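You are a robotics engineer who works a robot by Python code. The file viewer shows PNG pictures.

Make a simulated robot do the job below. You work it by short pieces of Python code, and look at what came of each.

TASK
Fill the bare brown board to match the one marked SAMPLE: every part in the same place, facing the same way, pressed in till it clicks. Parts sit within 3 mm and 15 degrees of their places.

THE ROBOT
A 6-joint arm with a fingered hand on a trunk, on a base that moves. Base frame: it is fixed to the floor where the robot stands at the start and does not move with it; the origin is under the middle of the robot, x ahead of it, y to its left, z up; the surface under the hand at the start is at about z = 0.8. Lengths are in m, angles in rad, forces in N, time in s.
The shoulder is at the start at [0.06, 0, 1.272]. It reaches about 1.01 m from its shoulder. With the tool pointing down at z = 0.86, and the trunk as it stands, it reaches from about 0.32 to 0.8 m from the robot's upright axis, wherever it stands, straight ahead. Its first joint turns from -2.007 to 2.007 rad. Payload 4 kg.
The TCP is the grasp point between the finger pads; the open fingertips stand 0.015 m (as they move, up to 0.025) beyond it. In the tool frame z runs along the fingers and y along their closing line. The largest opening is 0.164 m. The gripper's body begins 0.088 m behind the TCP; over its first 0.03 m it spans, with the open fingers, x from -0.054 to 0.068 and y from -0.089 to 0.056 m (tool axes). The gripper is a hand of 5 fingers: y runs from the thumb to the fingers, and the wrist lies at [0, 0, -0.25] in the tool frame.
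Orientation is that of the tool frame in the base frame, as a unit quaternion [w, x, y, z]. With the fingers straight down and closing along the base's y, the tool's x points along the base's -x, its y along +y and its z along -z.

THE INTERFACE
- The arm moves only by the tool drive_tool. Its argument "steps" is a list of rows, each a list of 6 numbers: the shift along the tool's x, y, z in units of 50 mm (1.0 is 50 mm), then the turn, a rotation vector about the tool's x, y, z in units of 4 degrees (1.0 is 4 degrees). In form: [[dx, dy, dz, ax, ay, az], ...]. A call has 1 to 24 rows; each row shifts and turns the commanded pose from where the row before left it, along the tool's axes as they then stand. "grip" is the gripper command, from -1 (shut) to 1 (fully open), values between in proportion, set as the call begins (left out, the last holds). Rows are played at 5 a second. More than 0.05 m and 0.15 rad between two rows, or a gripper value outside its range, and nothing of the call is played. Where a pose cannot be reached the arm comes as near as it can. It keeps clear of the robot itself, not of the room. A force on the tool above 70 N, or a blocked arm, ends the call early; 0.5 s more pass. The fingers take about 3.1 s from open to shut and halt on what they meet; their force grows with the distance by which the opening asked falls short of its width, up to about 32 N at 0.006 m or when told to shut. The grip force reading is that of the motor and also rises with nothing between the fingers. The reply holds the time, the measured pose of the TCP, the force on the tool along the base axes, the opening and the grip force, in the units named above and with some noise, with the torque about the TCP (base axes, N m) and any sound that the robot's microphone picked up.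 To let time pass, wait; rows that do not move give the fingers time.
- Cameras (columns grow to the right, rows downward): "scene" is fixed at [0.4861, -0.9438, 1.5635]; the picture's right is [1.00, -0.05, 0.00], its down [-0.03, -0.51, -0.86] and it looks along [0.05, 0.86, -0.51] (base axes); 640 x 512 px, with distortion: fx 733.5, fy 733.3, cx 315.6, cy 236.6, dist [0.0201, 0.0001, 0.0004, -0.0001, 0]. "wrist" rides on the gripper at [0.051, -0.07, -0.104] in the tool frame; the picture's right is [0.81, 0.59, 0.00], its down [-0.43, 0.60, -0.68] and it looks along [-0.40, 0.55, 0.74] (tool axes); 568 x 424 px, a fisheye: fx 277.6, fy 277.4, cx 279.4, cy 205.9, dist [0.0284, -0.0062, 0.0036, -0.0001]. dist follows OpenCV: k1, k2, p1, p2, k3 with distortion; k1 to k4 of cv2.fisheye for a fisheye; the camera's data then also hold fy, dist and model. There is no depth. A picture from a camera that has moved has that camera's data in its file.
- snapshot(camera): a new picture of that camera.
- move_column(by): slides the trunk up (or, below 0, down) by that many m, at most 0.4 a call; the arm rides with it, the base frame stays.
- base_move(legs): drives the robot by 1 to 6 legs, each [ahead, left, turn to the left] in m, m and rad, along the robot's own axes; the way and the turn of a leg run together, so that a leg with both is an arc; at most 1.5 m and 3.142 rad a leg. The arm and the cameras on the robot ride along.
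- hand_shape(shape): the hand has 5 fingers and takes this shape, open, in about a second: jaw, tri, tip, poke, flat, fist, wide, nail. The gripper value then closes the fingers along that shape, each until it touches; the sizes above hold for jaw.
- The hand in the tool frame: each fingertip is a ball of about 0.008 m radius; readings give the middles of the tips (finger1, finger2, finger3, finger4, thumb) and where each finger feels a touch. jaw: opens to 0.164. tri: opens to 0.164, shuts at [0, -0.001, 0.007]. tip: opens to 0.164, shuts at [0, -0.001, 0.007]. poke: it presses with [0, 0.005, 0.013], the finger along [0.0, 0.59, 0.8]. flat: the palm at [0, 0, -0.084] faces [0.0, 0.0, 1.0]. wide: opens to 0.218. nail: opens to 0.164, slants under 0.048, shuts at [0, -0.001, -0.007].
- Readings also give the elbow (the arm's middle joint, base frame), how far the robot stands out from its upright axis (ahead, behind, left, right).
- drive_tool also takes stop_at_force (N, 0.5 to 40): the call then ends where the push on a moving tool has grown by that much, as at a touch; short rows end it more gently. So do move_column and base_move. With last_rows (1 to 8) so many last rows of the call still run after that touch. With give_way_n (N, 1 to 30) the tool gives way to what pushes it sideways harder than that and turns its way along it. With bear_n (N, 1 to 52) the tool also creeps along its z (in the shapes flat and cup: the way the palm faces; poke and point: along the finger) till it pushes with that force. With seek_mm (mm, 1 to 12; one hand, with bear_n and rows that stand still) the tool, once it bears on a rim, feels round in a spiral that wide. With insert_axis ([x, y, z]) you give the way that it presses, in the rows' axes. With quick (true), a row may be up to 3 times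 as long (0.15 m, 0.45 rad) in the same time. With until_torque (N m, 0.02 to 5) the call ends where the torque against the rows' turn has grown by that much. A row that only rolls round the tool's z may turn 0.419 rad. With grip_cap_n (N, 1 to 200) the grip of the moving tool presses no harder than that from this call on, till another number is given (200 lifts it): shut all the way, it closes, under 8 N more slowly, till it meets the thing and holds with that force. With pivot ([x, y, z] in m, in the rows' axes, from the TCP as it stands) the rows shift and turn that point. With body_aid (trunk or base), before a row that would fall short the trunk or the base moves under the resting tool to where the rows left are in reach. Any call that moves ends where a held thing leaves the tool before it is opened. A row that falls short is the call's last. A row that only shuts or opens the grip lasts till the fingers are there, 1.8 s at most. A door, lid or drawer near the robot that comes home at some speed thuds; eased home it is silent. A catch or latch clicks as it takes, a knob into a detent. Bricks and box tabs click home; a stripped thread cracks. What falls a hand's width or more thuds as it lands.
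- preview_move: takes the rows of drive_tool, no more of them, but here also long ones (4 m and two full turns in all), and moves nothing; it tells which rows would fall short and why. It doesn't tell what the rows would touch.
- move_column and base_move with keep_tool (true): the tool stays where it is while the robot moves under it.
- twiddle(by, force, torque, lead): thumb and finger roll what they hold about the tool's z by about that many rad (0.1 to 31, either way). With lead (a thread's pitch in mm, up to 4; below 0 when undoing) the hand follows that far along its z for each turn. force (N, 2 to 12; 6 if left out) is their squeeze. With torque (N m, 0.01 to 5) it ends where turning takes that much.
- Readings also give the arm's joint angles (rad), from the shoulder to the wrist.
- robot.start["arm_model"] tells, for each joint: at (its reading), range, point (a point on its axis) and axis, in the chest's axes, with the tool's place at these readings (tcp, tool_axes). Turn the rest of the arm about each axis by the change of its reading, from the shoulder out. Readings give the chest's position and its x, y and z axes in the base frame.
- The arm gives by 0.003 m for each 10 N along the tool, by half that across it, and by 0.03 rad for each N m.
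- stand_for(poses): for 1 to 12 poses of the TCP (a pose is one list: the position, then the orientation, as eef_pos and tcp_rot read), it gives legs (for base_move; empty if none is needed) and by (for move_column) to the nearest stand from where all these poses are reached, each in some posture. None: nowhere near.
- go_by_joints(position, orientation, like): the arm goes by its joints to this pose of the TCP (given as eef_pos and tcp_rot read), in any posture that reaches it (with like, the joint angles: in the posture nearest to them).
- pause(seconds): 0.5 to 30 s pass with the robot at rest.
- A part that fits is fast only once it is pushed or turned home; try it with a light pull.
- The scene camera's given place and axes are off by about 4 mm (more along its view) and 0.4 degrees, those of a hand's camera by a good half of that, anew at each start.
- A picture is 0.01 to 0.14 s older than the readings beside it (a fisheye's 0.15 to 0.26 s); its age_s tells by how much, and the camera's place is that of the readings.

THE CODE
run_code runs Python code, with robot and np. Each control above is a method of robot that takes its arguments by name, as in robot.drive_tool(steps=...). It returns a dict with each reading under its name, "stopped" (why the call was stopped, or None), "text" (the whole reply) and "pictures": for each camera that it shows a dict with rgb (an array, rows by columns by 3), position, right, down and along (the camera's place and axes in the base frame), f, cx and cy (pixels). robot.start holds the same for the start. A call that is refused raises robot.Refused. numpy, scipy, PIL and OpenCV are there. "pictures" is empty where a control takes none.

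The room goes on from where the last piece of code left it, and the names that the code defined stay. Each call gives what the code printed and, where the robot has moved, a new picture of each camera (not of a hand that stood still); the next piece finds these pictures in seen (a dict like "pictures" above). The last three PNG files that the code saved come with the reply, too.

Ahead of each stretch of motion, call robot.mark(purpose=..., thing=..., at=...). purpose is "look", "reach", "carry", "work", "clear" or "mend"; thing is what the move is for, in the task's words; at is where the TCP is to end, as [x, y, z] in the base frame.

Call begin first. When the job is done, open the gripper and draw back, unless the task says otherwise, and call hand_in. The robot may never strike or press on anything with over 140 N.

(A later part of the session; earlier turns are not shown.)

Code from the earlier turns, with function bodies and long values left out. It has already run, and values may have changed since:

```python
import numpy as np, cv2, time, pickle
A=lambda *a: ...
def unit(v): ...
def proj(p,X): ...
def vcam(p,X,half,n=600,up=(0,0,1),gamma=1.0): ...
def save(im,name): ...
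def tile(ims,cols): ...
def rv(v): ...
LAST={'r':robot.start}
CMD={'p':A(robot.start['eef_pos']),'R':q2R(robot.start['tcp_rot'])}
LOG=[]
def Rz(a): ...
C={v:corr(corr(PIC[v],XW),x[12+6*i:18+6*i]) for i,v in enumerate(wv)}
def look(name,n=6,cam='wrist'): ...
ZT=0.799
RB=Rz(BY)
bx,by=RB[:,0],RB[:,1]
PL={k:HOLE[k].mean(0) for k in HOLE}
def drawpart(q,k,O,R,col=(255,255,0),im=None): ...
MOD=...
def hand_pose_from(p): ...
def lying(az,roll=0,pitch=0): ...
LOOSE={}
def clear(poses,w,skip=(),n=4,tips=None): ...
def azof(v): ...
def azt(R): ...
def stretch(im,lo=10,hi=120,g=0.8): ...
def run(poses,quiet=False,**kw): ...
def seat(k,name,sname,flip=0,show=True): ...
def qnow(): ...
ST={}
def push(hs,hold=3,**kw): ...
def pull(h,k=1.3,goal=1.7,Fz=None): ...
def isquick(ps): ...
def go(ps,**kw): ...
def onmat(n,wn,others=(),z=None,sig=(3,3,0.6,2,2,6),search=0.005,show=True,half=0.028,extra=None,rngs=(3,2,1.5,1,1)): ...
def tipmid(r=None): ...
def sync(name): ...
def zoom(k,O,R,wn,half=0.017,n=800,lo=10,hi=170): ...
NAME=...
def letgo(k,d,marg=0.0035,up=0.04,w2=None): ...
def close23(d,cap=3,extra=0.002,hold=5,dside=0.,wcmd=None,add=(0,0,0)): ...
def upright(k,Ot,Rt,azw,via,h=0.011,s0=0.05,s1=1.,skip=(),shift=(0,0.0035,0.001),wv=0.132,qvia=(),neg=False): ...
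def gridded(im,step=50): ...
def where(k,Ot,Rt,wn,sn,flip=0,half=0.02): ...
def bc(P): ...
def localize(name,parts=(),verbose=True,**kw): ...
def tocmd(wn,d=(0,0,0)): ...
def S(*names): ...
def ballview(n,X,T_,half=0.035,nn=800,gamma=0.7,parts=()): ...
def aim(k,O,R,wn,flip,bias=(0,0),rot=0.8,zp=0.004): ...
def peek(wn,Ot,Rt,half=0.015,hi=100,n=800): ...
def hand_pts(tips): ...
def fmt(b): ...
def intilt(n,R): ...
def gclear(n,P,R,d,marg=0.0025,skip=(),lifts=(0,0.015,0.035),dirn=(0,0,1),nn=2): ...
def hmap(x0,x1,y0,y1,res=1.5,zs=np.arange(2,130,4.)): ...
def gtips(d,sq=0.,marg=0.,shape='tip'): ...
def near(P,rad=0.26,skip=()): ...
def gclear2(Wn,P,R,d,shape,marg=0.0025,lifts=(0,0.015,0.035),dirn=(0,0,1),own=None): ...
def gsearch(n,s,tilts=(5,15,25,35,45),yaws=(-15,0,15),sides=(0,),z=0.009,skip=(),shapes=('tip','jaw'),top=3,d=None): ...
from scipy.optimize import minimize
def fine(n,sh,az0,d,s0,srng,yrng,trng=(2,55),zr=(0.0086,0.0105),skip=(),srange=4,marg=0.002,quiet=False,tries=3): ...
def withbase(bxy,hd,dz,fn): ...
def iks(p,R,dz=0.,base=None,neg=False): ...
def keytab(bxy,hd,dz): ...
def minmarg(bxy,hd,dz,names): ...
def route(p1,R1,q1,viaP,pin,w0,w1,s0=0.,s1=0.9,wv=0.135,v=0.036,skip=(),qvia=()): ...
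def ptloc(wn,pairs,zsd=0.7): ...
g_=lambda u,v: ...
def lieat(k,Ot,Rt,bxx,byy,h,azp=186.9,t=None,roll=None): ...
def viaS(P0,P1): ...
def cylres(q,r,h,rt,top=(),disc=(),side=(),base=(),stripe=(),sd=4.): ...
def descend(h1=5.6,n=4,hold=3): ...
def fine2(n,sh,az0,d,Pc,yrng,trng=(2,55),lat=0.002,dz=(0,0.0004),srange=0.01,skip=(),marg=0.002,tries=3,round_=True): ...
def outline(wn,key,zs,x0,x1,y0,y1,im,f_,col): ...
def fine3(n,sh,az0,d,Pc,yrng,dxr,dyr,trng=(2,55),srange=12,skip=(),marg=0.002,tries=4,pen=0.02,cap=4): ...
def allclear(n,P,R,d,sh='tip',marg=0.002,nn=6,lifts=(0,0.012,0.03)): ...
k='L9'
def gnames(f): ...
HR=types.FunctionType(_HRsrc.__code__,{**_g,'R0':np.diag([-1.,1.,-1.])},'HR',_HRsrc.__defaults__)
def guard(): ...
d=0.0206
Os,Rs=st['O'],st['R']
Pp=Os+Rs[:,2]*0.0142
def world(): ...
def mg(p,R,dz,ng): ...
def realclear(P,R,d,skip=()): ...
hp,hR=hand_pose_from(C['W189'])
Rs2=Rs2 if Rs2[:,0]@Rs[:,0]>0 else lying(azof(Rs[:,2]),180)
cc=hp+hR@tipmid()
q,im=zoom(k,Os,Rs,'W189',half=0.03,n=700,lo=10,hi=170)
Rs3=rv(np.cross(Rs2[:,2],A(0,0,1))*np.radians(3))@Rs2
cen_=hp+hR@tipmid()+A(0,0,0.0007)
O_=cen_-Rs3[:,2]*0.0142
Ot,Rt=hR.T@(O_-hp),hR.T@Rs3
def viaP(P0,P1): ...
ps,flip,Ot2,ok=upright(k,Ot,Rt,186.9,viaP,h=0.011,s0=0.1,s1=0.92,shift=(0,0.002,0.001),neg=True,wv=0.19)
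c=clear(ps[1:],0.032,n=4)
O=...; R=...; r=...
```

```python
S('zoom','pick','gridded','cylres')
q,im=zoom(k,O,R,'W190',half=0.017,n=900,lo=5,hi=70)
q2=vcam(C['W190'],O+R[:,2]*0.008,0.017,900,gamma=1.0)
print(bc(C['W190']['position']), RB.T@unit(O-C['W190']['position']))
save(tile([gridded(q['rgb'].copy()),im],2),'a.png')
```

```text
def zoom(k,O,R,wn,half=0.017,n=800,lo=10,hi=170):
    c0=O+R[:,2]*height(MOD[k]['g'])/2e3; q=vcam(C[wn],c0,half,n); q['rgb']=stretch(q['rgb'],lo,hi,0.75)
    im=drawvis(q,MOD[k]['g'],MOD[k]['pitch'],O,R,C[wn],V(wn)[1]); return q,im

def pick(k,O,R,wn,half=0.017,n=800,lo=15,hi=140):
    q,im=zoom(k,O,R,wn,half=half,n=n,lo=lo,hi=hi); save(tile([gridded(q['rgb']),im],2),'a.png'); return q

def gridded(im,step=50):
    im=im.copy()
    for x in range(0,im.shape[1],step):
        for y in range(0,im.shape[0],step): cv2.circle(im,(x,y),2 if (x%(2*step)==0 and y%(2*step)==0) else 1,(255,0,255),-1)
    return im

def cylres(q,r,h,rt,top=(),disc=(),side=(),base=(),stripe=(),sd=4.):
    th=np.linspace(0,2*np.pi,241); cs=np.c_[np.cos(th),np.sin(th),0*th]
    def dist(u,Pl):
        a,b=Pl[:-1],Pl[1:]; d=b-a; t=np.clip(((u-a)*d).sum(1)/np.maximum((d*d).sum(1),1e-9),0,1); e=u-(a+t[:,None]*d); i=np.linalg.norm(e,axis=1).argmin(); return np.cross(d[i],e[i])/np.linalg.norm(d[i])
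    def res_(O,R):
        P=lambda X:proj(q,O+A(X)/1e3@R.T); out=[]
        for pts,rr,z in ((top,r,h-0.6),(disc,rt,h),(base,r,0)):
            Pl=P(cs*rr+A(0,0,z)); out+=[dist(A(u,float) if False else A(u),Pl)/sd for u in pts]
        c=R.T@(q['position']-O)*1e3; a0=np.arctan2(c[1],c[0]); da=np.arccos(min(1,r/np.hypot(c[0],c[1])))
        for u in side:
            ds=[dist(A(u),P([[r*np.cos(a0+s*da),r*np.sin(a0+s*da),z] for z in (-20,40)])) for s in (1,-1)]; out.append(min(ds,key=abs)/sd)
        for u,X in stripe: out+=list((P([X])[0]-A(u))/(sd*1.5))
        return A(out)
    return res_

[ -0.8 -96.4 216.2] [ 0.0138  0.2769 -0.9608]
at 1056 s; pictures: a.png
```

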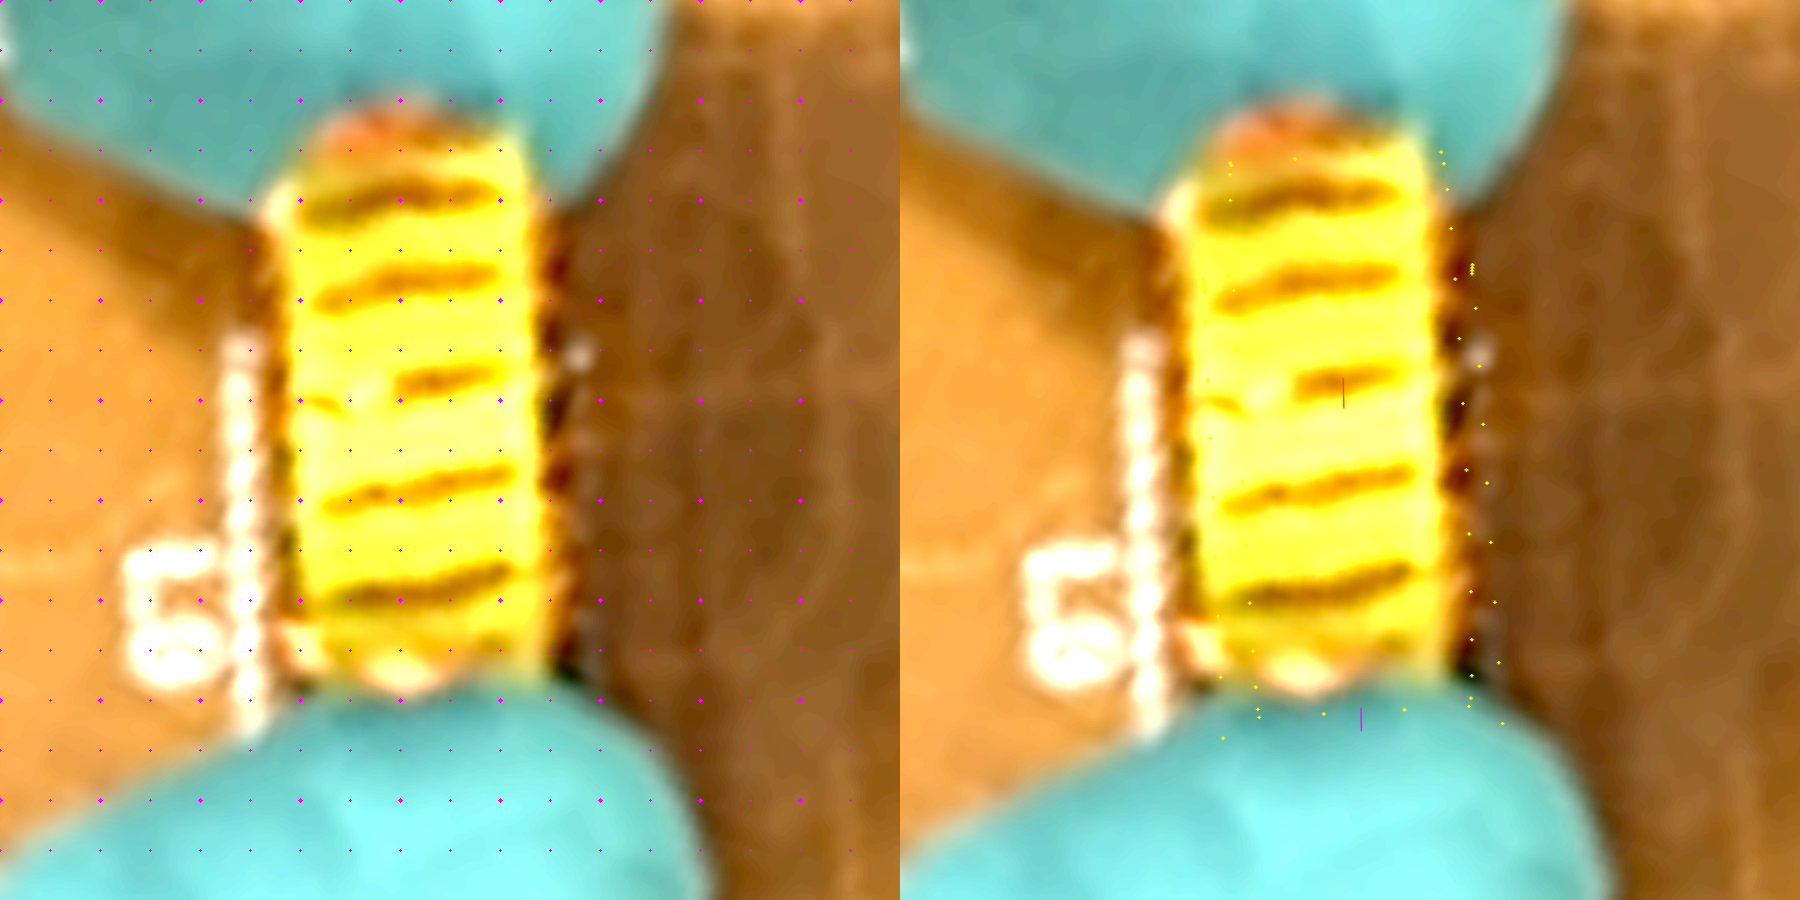

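```python
def ringphase(wn,O_,R_,xf,rr=(6.5,8.5),N=18,arc=(0,360)):
    th=np.radians(np.arange(arc[0],arc[1],1.)); out=[]
    for r0 in np.linspace(*rr,5):
        X=O_+(np.c_[np.full(len(th),xf),r0*np.sin(th),14.2+r0*np.cos(th)]/1e3)@R_.T; u=proj(C[wn],X)
        im=C[wn]['rgb'].astype(np.float32)[...,1]; out.append(cv2.remap(im,u[:,0].astype(np.float32)[None],u[:,1].astype(np.float32)[None],cv2.INTER_CUBIC)[0])
    g_=np.mean(out,0); g_-=g_.mean(); return [(n_,round(float(abs((g_*np.exp(-1j*n_*th)).mean())),2),round(float((-np.degrees(np.angle(-(g_*np.exp(-1j*n_*th)).mean()))/n_)%(360/n_)),1)) for n_ in (16,17,18,19,20)]
print(Rs[:,0]); print(ringphase('W186',Os,Rs,4.0*np.sign(Rs[2,0])))
print(ringphase('W186',Os,Rs,4.0*np.sign(Rs[2,0]),rr=(8.5,9.7)))
print('now x',RB.T@R[:,0],'y',RB.T@R[:,1])
q3=vcam(C['W186'],Os+Rs[:,2]*0.011,0.018,900,gamma=0.8); im3=drawpart(q3,k,Os,Rs,im=stretch(q3['rgb'],10,140,0.8).copy())
q4=vcam(C['W190'],O+R[:,2]*0.0122,0.017,900); save(tile([im3,gridded(stretch(q4['rgb'],8,45,1.0))],2),'a.png')
T_=np.mean([A(e['fingertips']) for e in LOG[-1:]],0); hp,hR=hand_pose_from(C['W190']); print(np.round(T_*1e3,1), RB.T@(hp+hR@T_[[1,2]].mean(0)-PL[k])*1e3)
```

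```text
[0.0005 0.0165 0.9999]
[(16, 1.81, 6.4), (17, 2.49, 3.6), (18, 8.0, 18.3), (19, 2.17, 2.1), (20, 2.06, 10.4)]
[(16, 1.17, 4.9), (17, 1.24, 8.5), (18, 7.32, 17.1), (19, 1.3, 2.1), (20, 0.71, 10.3)]
now x [-1.     -0.0041 -0.0062] y [ 0.004  -0.9999  0.0024]
[[ 97.3 -31.5   0.8]
 [ 16.7  20.2   6. ]
 [-17.2  17.7   6.8]
 [-93.9 -31.2   2.3]
 [  0.4 -20.1   3.9]] [ 2.8129 -0.04   25.7334]
at 1056 s; pictures: a.png
```

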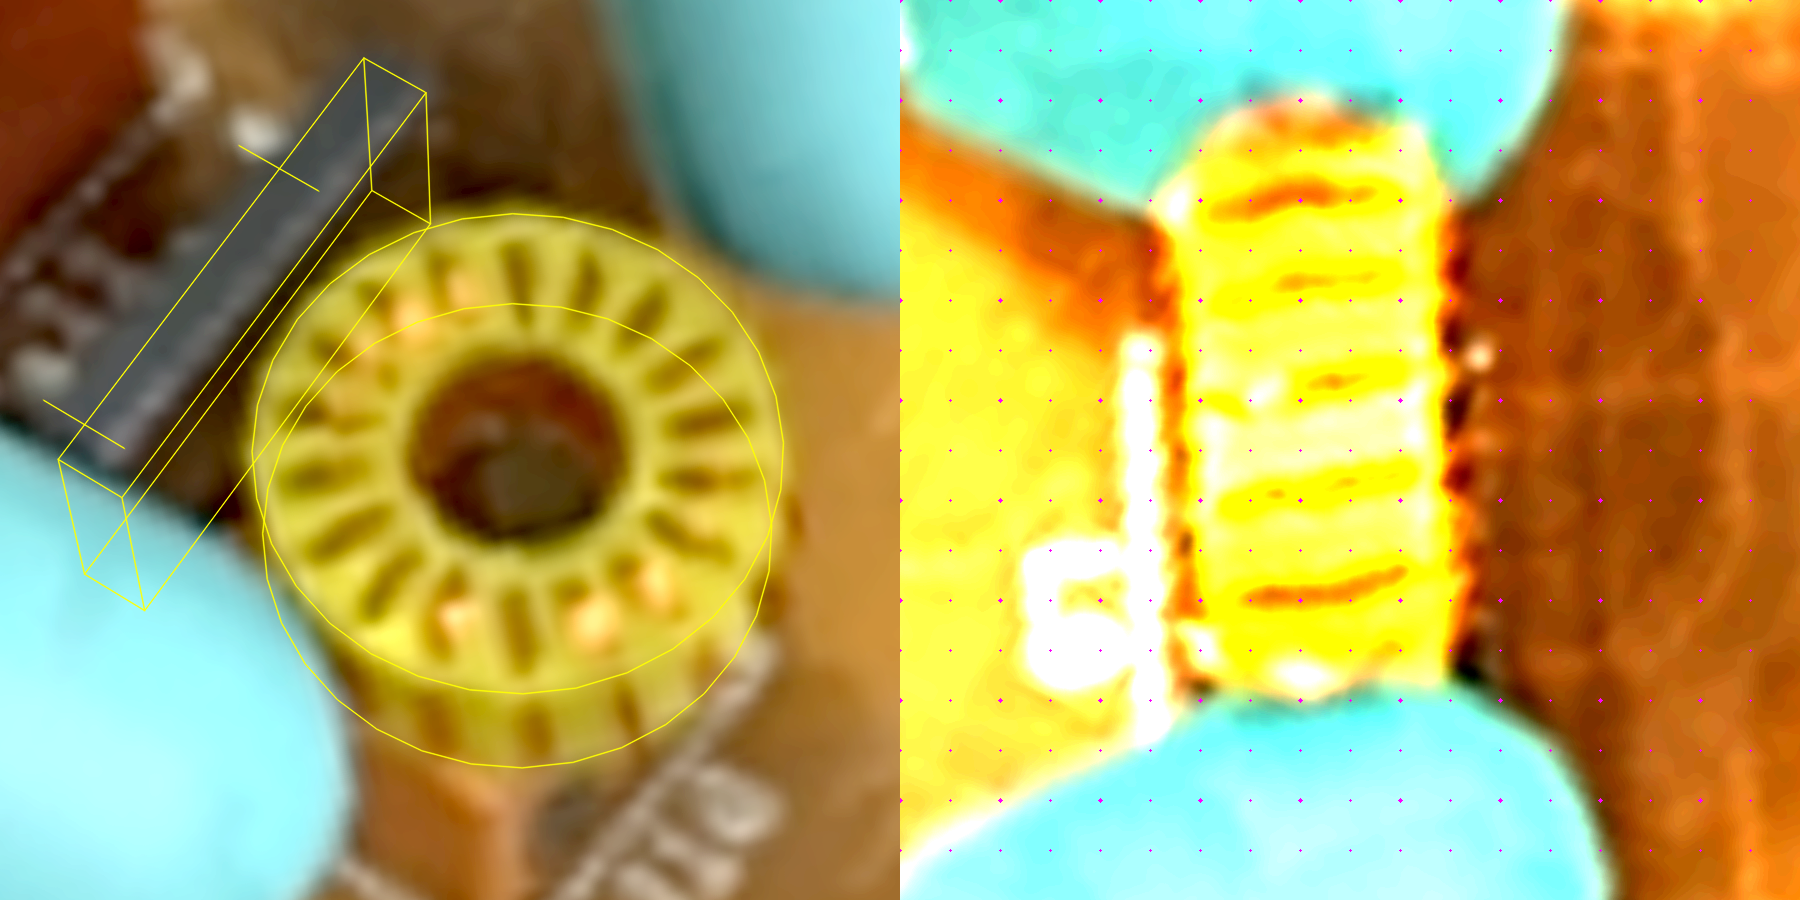

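```python
guard(); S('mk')
R=RB@rv(np.radians([2.0,-1.4,0.0]))@Rz(flip); O=PL[k]+RB@A(0.75,0.5,11.0)/1e3
hp,hR=hand_pose_from(C['W190']); Ot,Rt=hR.T@(O-hp),hR.T@R
print(aim(k,O,R,'W190',flip)); p0_,R0_=ST['zero']; print(np.round(azt(R0_),1),clear([(p0_-A(0,0,0.002),R0_)],0.03,n=4,tips=A(LAST['r']['fingertips'])))
r=descend(5.8)
O,R,im=peek('W191',Ot,Rt,half=0.016,hi=90,n=900); q4=vcam(C['W191'],O+R[:,2]*0.0122,0.016,900); save(tile([im,gridded(stretch(q4['rgb'],8,110,0.8))],2),'a.png')
```

```text
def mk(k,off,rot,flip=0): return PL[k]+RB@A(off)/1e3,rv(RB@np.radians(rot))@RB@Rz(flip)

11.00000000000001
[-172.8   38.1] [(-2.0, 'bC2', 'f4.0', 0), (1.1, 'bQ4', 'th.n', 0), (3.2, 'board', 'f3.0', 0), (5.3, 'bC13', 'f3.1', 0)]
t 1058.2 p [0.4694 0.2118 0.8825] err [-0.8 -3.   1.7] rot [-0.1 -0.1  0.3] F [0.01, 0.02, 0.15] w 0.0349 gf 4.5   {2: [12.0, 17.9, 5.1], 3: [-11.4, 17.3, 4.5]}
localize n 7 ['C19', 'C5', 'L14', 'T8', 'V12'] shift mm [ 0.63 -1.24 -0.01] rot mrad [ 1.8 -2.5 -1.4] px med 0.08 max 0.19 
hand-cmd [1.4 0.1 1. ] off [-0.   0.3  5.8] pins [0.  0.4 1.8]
at 1060 s; pictures: scene, wrist, a.png
```

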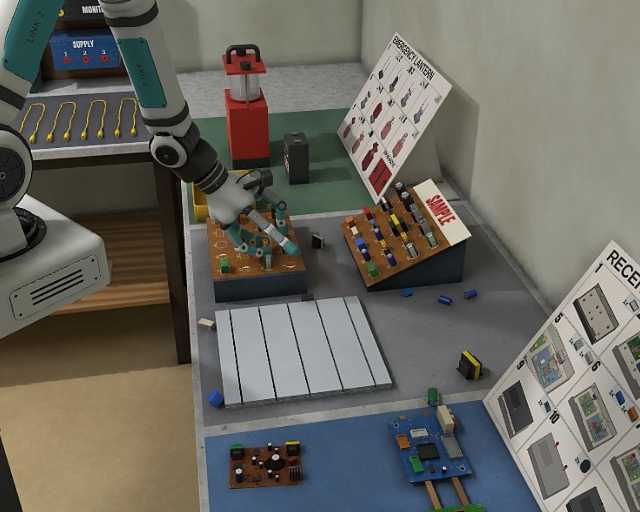

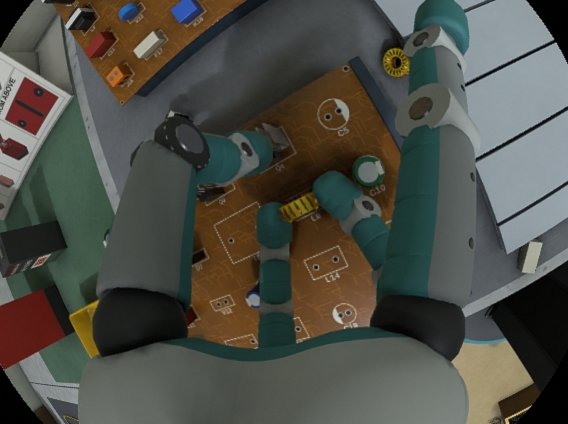

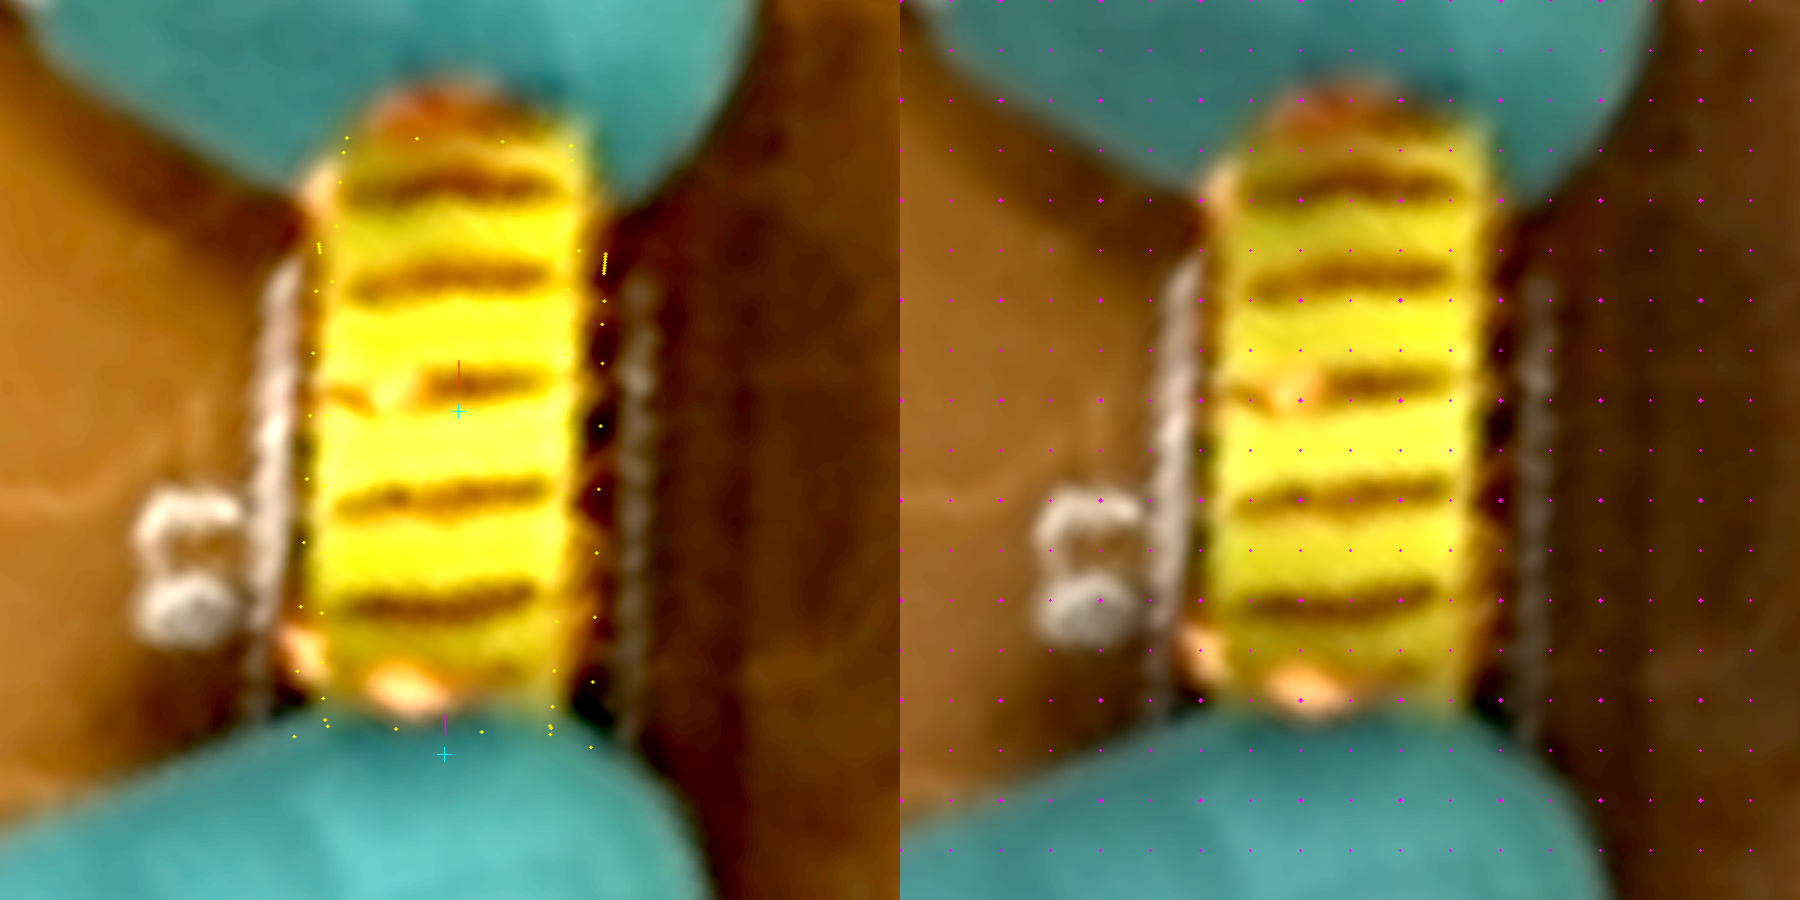

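```python
p0_,R0_=ST['zero']; ST['zero']=(p0_-by*0.0003,R0_)
robot.mark(purpose='work',thing=NAME[k],at=list(ST['zero'][0])); r=push([5.4,4.4,3.2,2.0])
```

```text
t 1061.9 p [0.4695 0.2132 0.879 ] err [-0.7 -1.3  2. ] rot [-0.2 -0.2  0.3] F [-0.11, -0.03, 0.09] w 0.0349 gf 4.6   {2: [12.5, 18.0, 5.0], 3: [-10.6, 18.5, 4.8]}
at 1062 s; pictures: scene, wrist
```

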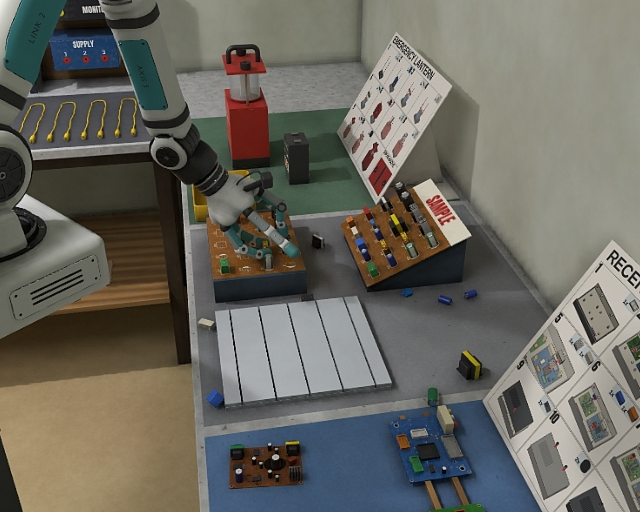

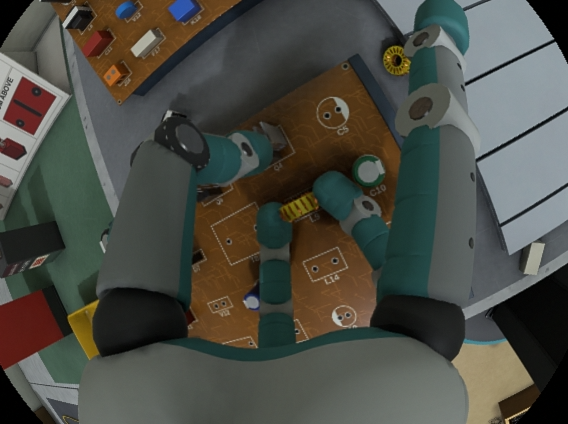

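```python
r=push([0.8,-0.4,-1.4,-2.2]); print(r.get('heard'))
```

```text
t 1065.5 p [0.469  0.2132 0.8765] err [-1.2 -1.3  3.7] rot [-0.  -0.3  0.5] F [0.52, -0.32, 0.64] w 0.0349 gf 4.5   {2: [11.6, 18.7, 5.0], 3: [-10.8, 18.2, 5.0]}
None
at 1066 s; pictures: scene, wrist
```

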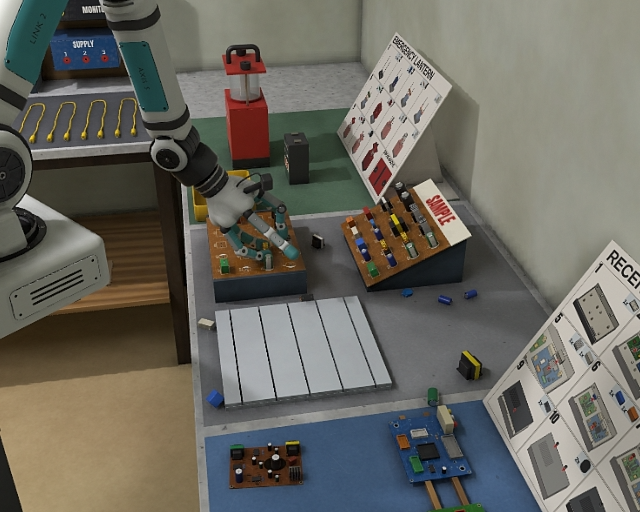

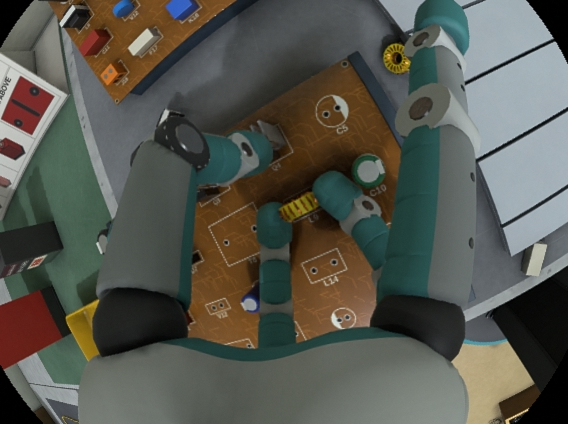

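```python
print(r['text'][:900]); print(np.round(qnow(),3))
O,R,im=peek('W192',Ot,Rt,half=0.016,hi=90,n=900); q4=vcam(C['W192'],O+R[:,2]*0.0122,0.016,900); save(tile([im,gridded(stretch(q4['rgb'],8,110,0.8))],2),'a.png')
hp,hR=hand_pose_from(C['W192']); print(np.round(A(LAST['r']['fingertips'])*1e3,1), RB.T@(hp+hR@tipmid()-PL[k])*1e3)
```

```text
t: 1065.5
eef_pos: [0.469, 0.2132, 0.8765]
tcp_rot: [-0.228, 0.717, -0.614, 0.238]
wrist_force: [-1.1, -0.5, 0.2]
mean force: [0.52, -0.32, 0.64]
moment: [0.03, 0.02, 0.03]
width: 0.0349
grasp_force: 4.5
shape: tip
fingertips: [[0.0973, -0.0315, 0.0008], [0.017, 0.0181, 0.0063], [-0.0172, 0.0177, 0.0068], [-0.0939, -0.0312, 0.0023], [0.0004, -0.0201, 0.0039]]
touch: [-, [0.0116, 0.0187, 0.005], [-0.0108, 0.0182, 0.005], -, -]
joint angles: [-0.171, 0.583, 0.0, 2.311, 1.218, -0.548, 2.662]
elbow: [0.2351, 0.0928, 1.4556]
joints allow a turn about the tool's z of: [0.349, -5.585]
trunk travel left (down, up): [-0.708, 0.282]
robot x, y, heading: [0.0627, -0.1355, 0.787]
stands out: [0.627, 0.337, 0.308, 0.308]
chest position: [0.0633, -0.1334, 1.1812]
chest axes: [[0.707, 0.7072, -0.0013], [-0.7072, 0.707, -0.0011], [0.0002, 0.0017, 1.0]]
[-0.172  0.594  0.     2.301  1.222 -0.545  2.665]
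localize n 8 ['C19', 'C5', 'L14', 'T8', 'V12'] shift mm [ 0.28  0.13 -0.03] rot mrad [ 2.  -1.  -1.3] px med 0.05 max 0.24 
hand-cmd [0.9 0.5 2.2] off [-0.4  0.5 -1. ] pins [-0.4  0.5 -5. ]
[[ 97.3 -31.5   0.8]
 [ 17.   18.1   6.3]
 [-17.2  17.7   6.8]
 [-93.9 -31.2   2.3]
 [  0.4 -20.1   3.9]] [ 2.8577  0.2612 14.2112]
at 1069 s; pictures: a.png
```

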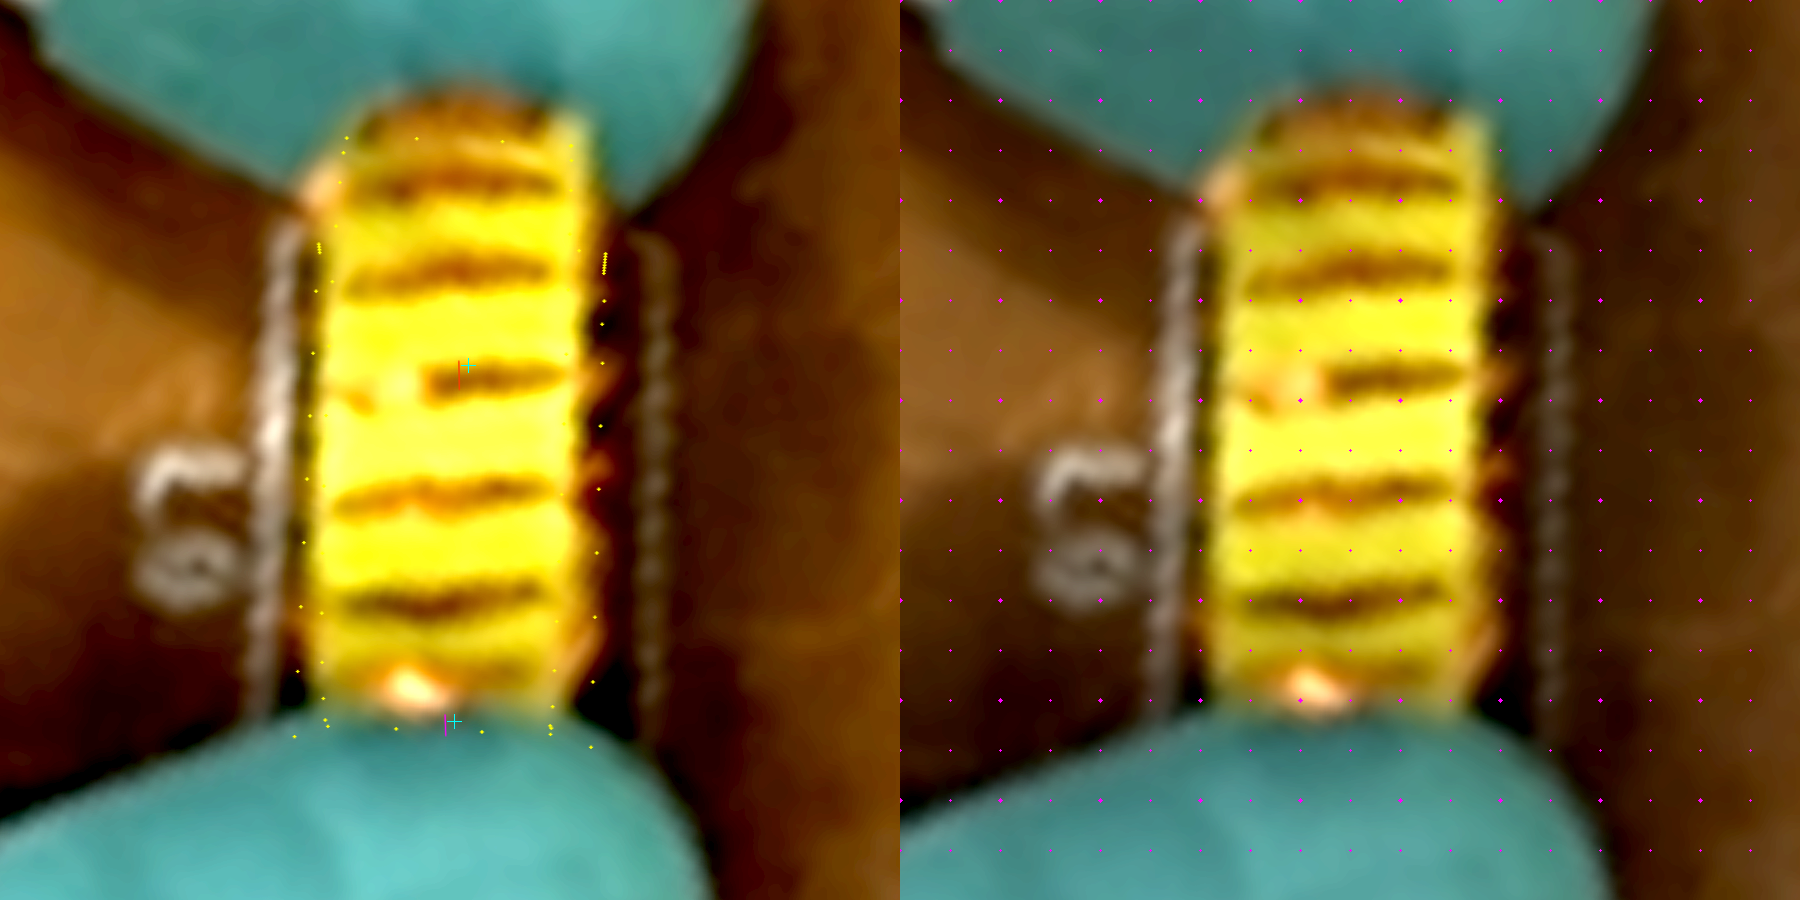

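```python
r=push([-3.0,-3.8,-4.3]); print(r.get('heard'), r['chest position'])
```

```text
t 1072.4 p [0.469  0.213  0.8731] err [-1.2 -1.5  2.4] rot [ 0.2 -0.3  0.4] F [0.11, -0.38, 1.91] w 0.0348 gf 4.7  HEARD snap {2: [10.9, 16.7, 4.9], 3: [-10.9, 17.7, 5.0], 4: [-95.3, -28.4, 7.9], 5: [-5.5, -19.9, 14.2]}
snap [0.0632, -0.1336, 1.1812]
at 1073 s; pictures: scene, wrist
```

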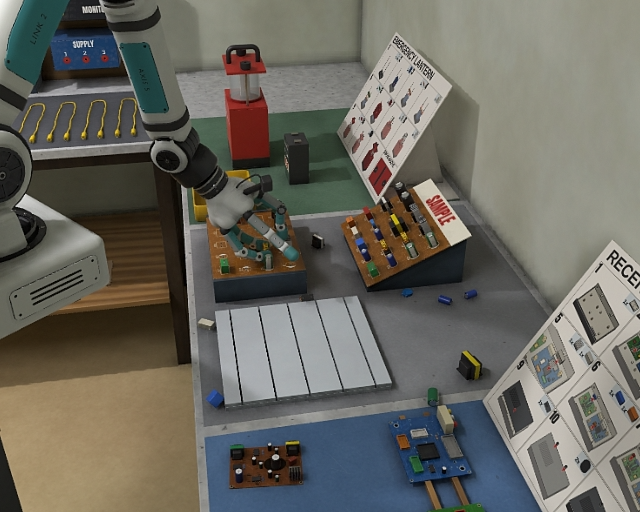

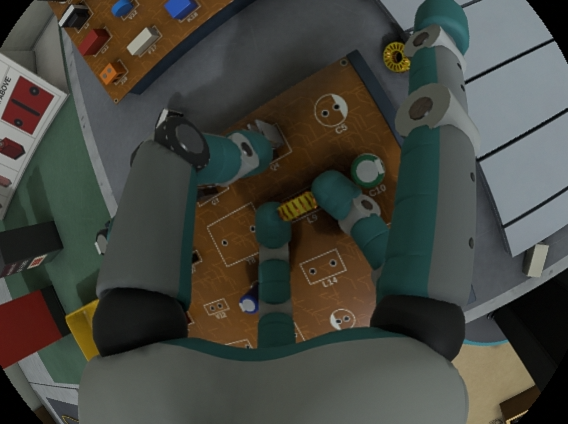

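```python
guard(); ok=pull(-4.3,1.5,goal=1.6,Fz=1.9)
if ok:
    r=letgo(k,d,marg=0.0022,up=0.036)
    look('W193',8); look('S102',8,'scene'); localize('W193'); sync('W193'); seat(k,'W193','S102',flip)
```

```text
t 1075.4 p [0.4688 0.2134 0.8749] err [-1.4 -1.1  1.9] rot [-0.1 -0.1  0.2] F [0.12, 0.24, -0.66] w 0.0344 gf 5.0   {2: [11.0, 18.2, 4.9], 3: [-11.3, 17.8, 4.0], 4: [-95.0, -26.6, 8.1]}
t 1076.5 p [0.4689 0.2135 0.8749] err [-1.3 -1.   1.3] rot [-0.1 -0.2  0.3] F [0.13, -0.45, -0.87] w 0.0344 gf 4.9   {2: [12.0, 18.3, 5.1], 3: [-10.8, 18.3, 5.1], 4: [-95.1, -27.3, 7.9]}
t 1077.6 p [0.4697 0.2134 0.8748] err [-0.5 -1.1  0.7] rot [-0.  -0.2  0.3] F [0.69, -0.54, -2.26] w 0.0345 gf 5.0   {2: [12.0, 17.8, 4.8], 3: [-11.1, 17.3, 4.7], 4: [-95.2, -27.2, 7.1]}
  holds at 2.3 N
t 1079.7 p [0.4747 0.2143 0.9125] err [-0.6 -1.1 -0. ] rot [-0.3 -0.1  0.3] F [-0.1, -0.6, -0.1] w 0.0501 gf 0.1   
localize n 8 ['C15', 'C19', 'C5', 'K18', 'L14', 'T8', 'V12'] shift mm [ 0.47 -0.9  -0.85] rot mrad [-1.5 -4.1 -2.3] px med 0.07 max 0.33 
seat L9 gap 1.2 tilt 3.0 2.4 off -0.7 -0.1 yaw 1.8 score 1.20
at 1080 s; pictures: scene, wrist, a.png
```

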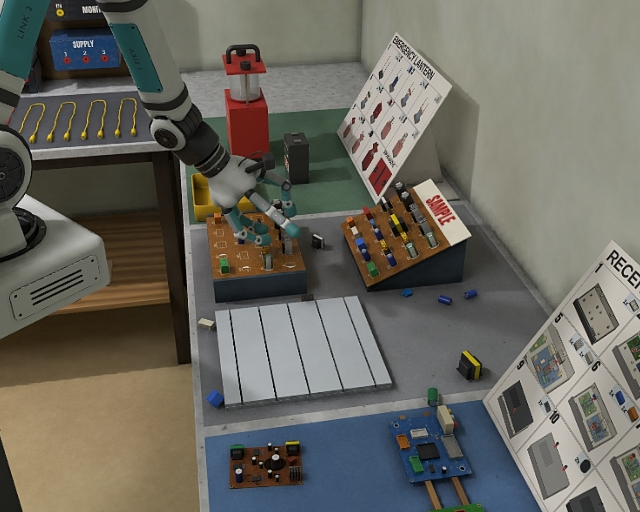

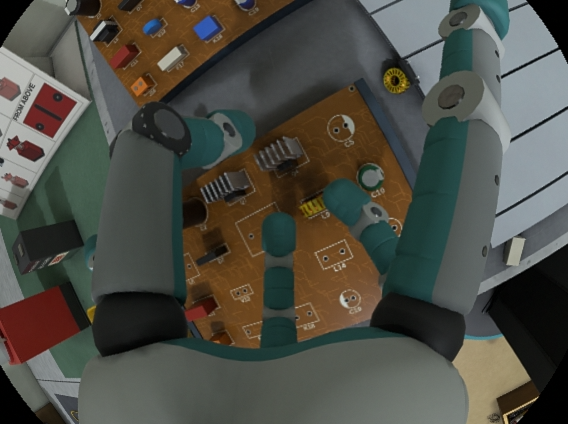

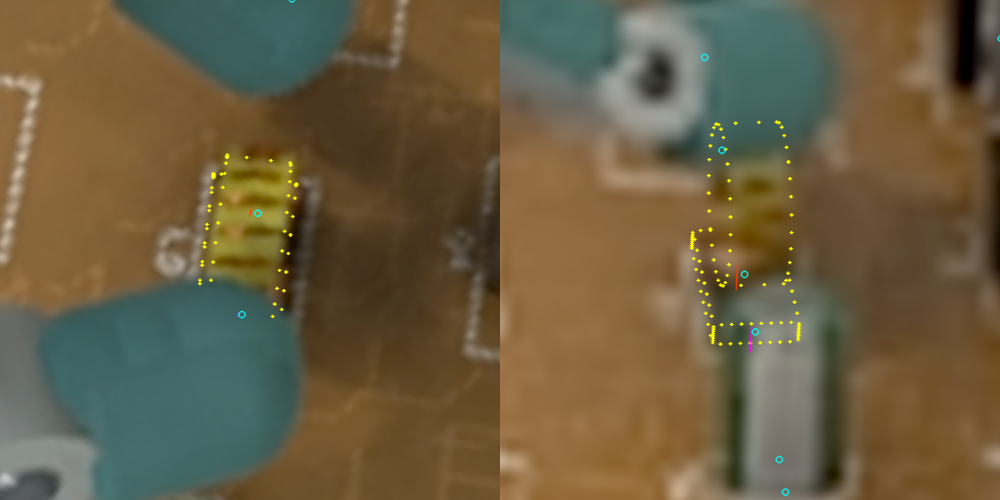

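```python
guard(); k='L14'; o=LOOSE['tor1']; o['for']='L14'; o['k']='L14'
print(bc(o['O']),bc(o['O']+o['R'][:,2]*0.0142))
ims=onmat('tor1','W193',others=['W181','W182'][:1],sig=(2,2,2,6,6,6),search=0.002,half=0.024)
c1=o['O']+o['R'][:,2]*0.0142; print(bc(o['O']),bc(c1),RB.T@o['R'])
az0=azof(o['R'][:,2])+180
for sh in ('tip','jaw'):
    c,x,P,R=fine2('tor1',sh,az0,0.0206,c1,16,trng=(2,58),lat=0.0003,dz=(-0.001,0.003),srange=10,tries=4)
    print([(float(a),b,c_) for a,b,c_ in allclear('tor1',P,R,0.0206,sh,nn=4)])
```

```text
[  57.6 -160.1   19.9] [  58.3 -149.7   10.2]
tor1 centre [0.5293 0.1177 0.8105] moved [ 0.5 -1.2 -0. ] az 94.1 pitch -41.9 roll 1.4 score 0.64
[  58.2 -161.5   19.7] [  58.7 -150.9   10.3] [[ 0.0005  0.9993  0.0367]
 [ 0.6678 -0.0276  0.7438]
 [ 0.7443  0.0242 -0.6674]]
tor1 tip az0 267 -> (np.float64(-6.0), 'plate', 'f2.0') az 257 yaw -10 tilt 27 side -3 lat -0.1 z 13.3
[(-6.0, 'plate', 'f2.0'), (-5.9, 'board', 'f4.0'), (-3.5, 'sJ20', 'f1.0'), (4.0, 'bC10', 'f4.1')]
tor1 jaw az0 267 -> (np.float64(-7.3), 'board', 'th.0') az 267 yaw 0 tilt 43 side -0 lat 0.2 z 13.3
[(-7.3, 'board', 'th.0'), (-7.3, 'plate', 'f2.1'), (24.0, 'mat', 'idle'), (24.0, 'mat', 'idle')]
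at 1080 s; pictures: a.png
```

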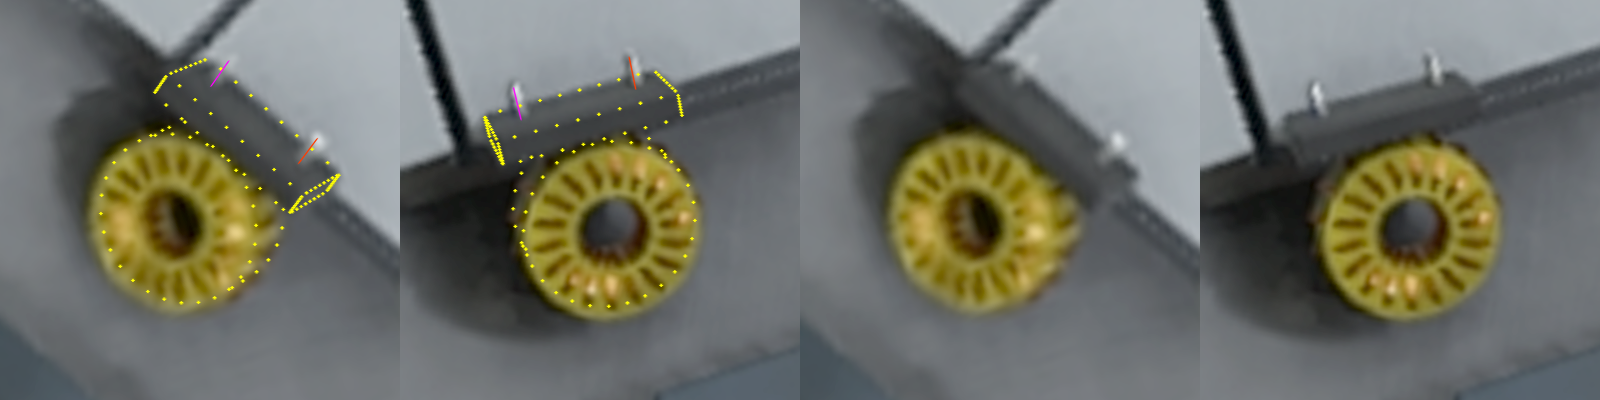

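```python
guard()
for kk in ('L9','L14'): MOD[kk]['g']=[('b',-5.6,5.6,-10.7,10.7,0,3.0),('d',10.4,14.9,8.6)]
o.pop('g',None); ims=onmat('tor1','W193',others=['W181'],sig=(2,2,2,6,6,6),search=0.002,half=0.024)
c1=o['O']+o['R'][:,2]*0.0149; print(bc(o['O']),bc(c1))
def gclear3(Wn,P,R,d,shape,marg=0.002,sq=0.45,lifts=(0,0.012,0.03),dirn=(0,0,1),detail=False):
    T=gtips(d,0,marg,shape); Pp,r_,nm=hand_pts(T); X0=P-R@T[[1,2]].mean(0)+Pp@R.T
    T2=gtips(d,sq,0,shape); P2,r2,_=hand_pts(T2); X2=P-R@T2[[1,2]].mean(0)+P2@R.T
    X=np.concatenate([X0+A(dirn)*h for h in lifts]+[X2]); rr=np.r_[np.tile(r_,len(lifts)),r2]; out=[]
    for kk,f in Wn.items():
        e=f(X)-rr; i=e.argmin(); out.append((round(float(e[i])*1e3,1),kk,nm[i%len(nm)]+('s' if i>=len(nm)*len(lifts) else '')))
    i=[j for j in range(len(nm)) if nm[j][:2] not in('f2','f3')]
    out.append((round(float(min((X0[i,2]-r_[i]).min(),(X2[i,2]-r2[i]).min())-ZT)*1e3,1),'mat','idle'))
    return sorted(out)[:5] if detail else min(out)
def opt(mk_,lo,hi,Wn,d,sh,tries=4,N=200,cap=4,pen=None,**kw):
    lo,hi=A(lo),A(hi); X_=lambda u:lo+(hi-lo)*np.clip(u,0,1); n_=len(lo)
    cost=lambda u:-min(gclear3(Wn,*mk_(X_(u)),d,sh,**kw)[0],cap)+(pen(X_(u)) if pen else 0)
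    U=np.random.RandomState(0).rand(N,n_); cs=[cost(u) for u in U]; best=None
    for i in np.argsort(cs)[:tries]:
        so=minimize(cost,U[i],method='Nelder-Mead',options=dict(maxfev=180,initial_simplex=np.r_[[U[i]],U[i]+0.15*np.eye(n_)*np.sign(0.5-U[i])]))
        if best is None or so.fun<best.fun: best=so
    x=X_(best.x); P,R=mk_(x); print(sh,np.round(x,1),bc(P),gclear3(Wn,P,R,d,sh,detail=True,**kw)); return x,P,R
Wn=near(c1,0.3,('tor1','table')); az0=azof(o['R'][:,2])+180
def mk1(x):
    P=c1+o['R'][:,0]*x[3]/1e3+o['R'][:,2]*x[4]/1e3; P[2]=max(P[2],ZT+0.009); return P,HR(az0+x[0],x[1],x[2])
for sh in ('tip','jaw'):
    opt(mk1,(-20,2,-12,-1,-1),(20,58,12,3.8,3),Wn,0.0208,sh,marg=0.0015)
    opt(mk1,(160,-10,-12,-1,-3),(200,30,12,3.8,3),Wn,0.0208,sh,marg=0.0015)
```

```text
tor1 centre [0.5293 0.1182 0.8104] moved [0.  0.2 0.1] az 95.1 pitch -39.6 roll 0.9 score 0.65
[  58.4 -161.6   19.5] [  58.8 -150.2   10. ]
tip [-11.6  27.4  -3.3   3.8   0.9] [  58.8 -147.    12.3] [(-4.3, 'board', 'th.0s'), (-4.3, 'plate', 'f2.0s'), (-4.1, 'sJ20', 'f1.0'), (4.5, 'bC10', 'f4.1s'), (7.7, 'sample', 'f1.0s')]
tip [200.   11.   12.    3.8  -3. ] [  58.7 -150.    14.8] [(0.5, 'board', 'f2.1s'), (0.6, 'plate', 'th.ns'), (2.5, 'sample', 'f4.1s'), (6.9, 'mat', 'idle'), (18.3, 'sJ20', 'f4.1s')]
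jaw [20.  45.2 -3.8  3.8 -1. ] [  58.7 -148.5   13.5] [(-6.5, 'board', 'th.0s'), (-6.5, 'plate', 'f3.0s'), (25.7, 'mat', 'idle'), (34.5, 'bC10', 'th.0'), (46.2, 'bQ4', 'th.0')]
jaw [200.   12.5  -0.3   2.8  -3. ] [  58.7 -150.7   14. ] [(-1.5, 'board', 'f2.2s'), (-1.5, 'plate', 'f1.0s'), (13.0, 'mat', 'idle'), (18.7, 'bC10', 'f2.2s'), (46.5, 'bQ4', 'f3.2s')]
at 1080 s; pictures: a.png
```

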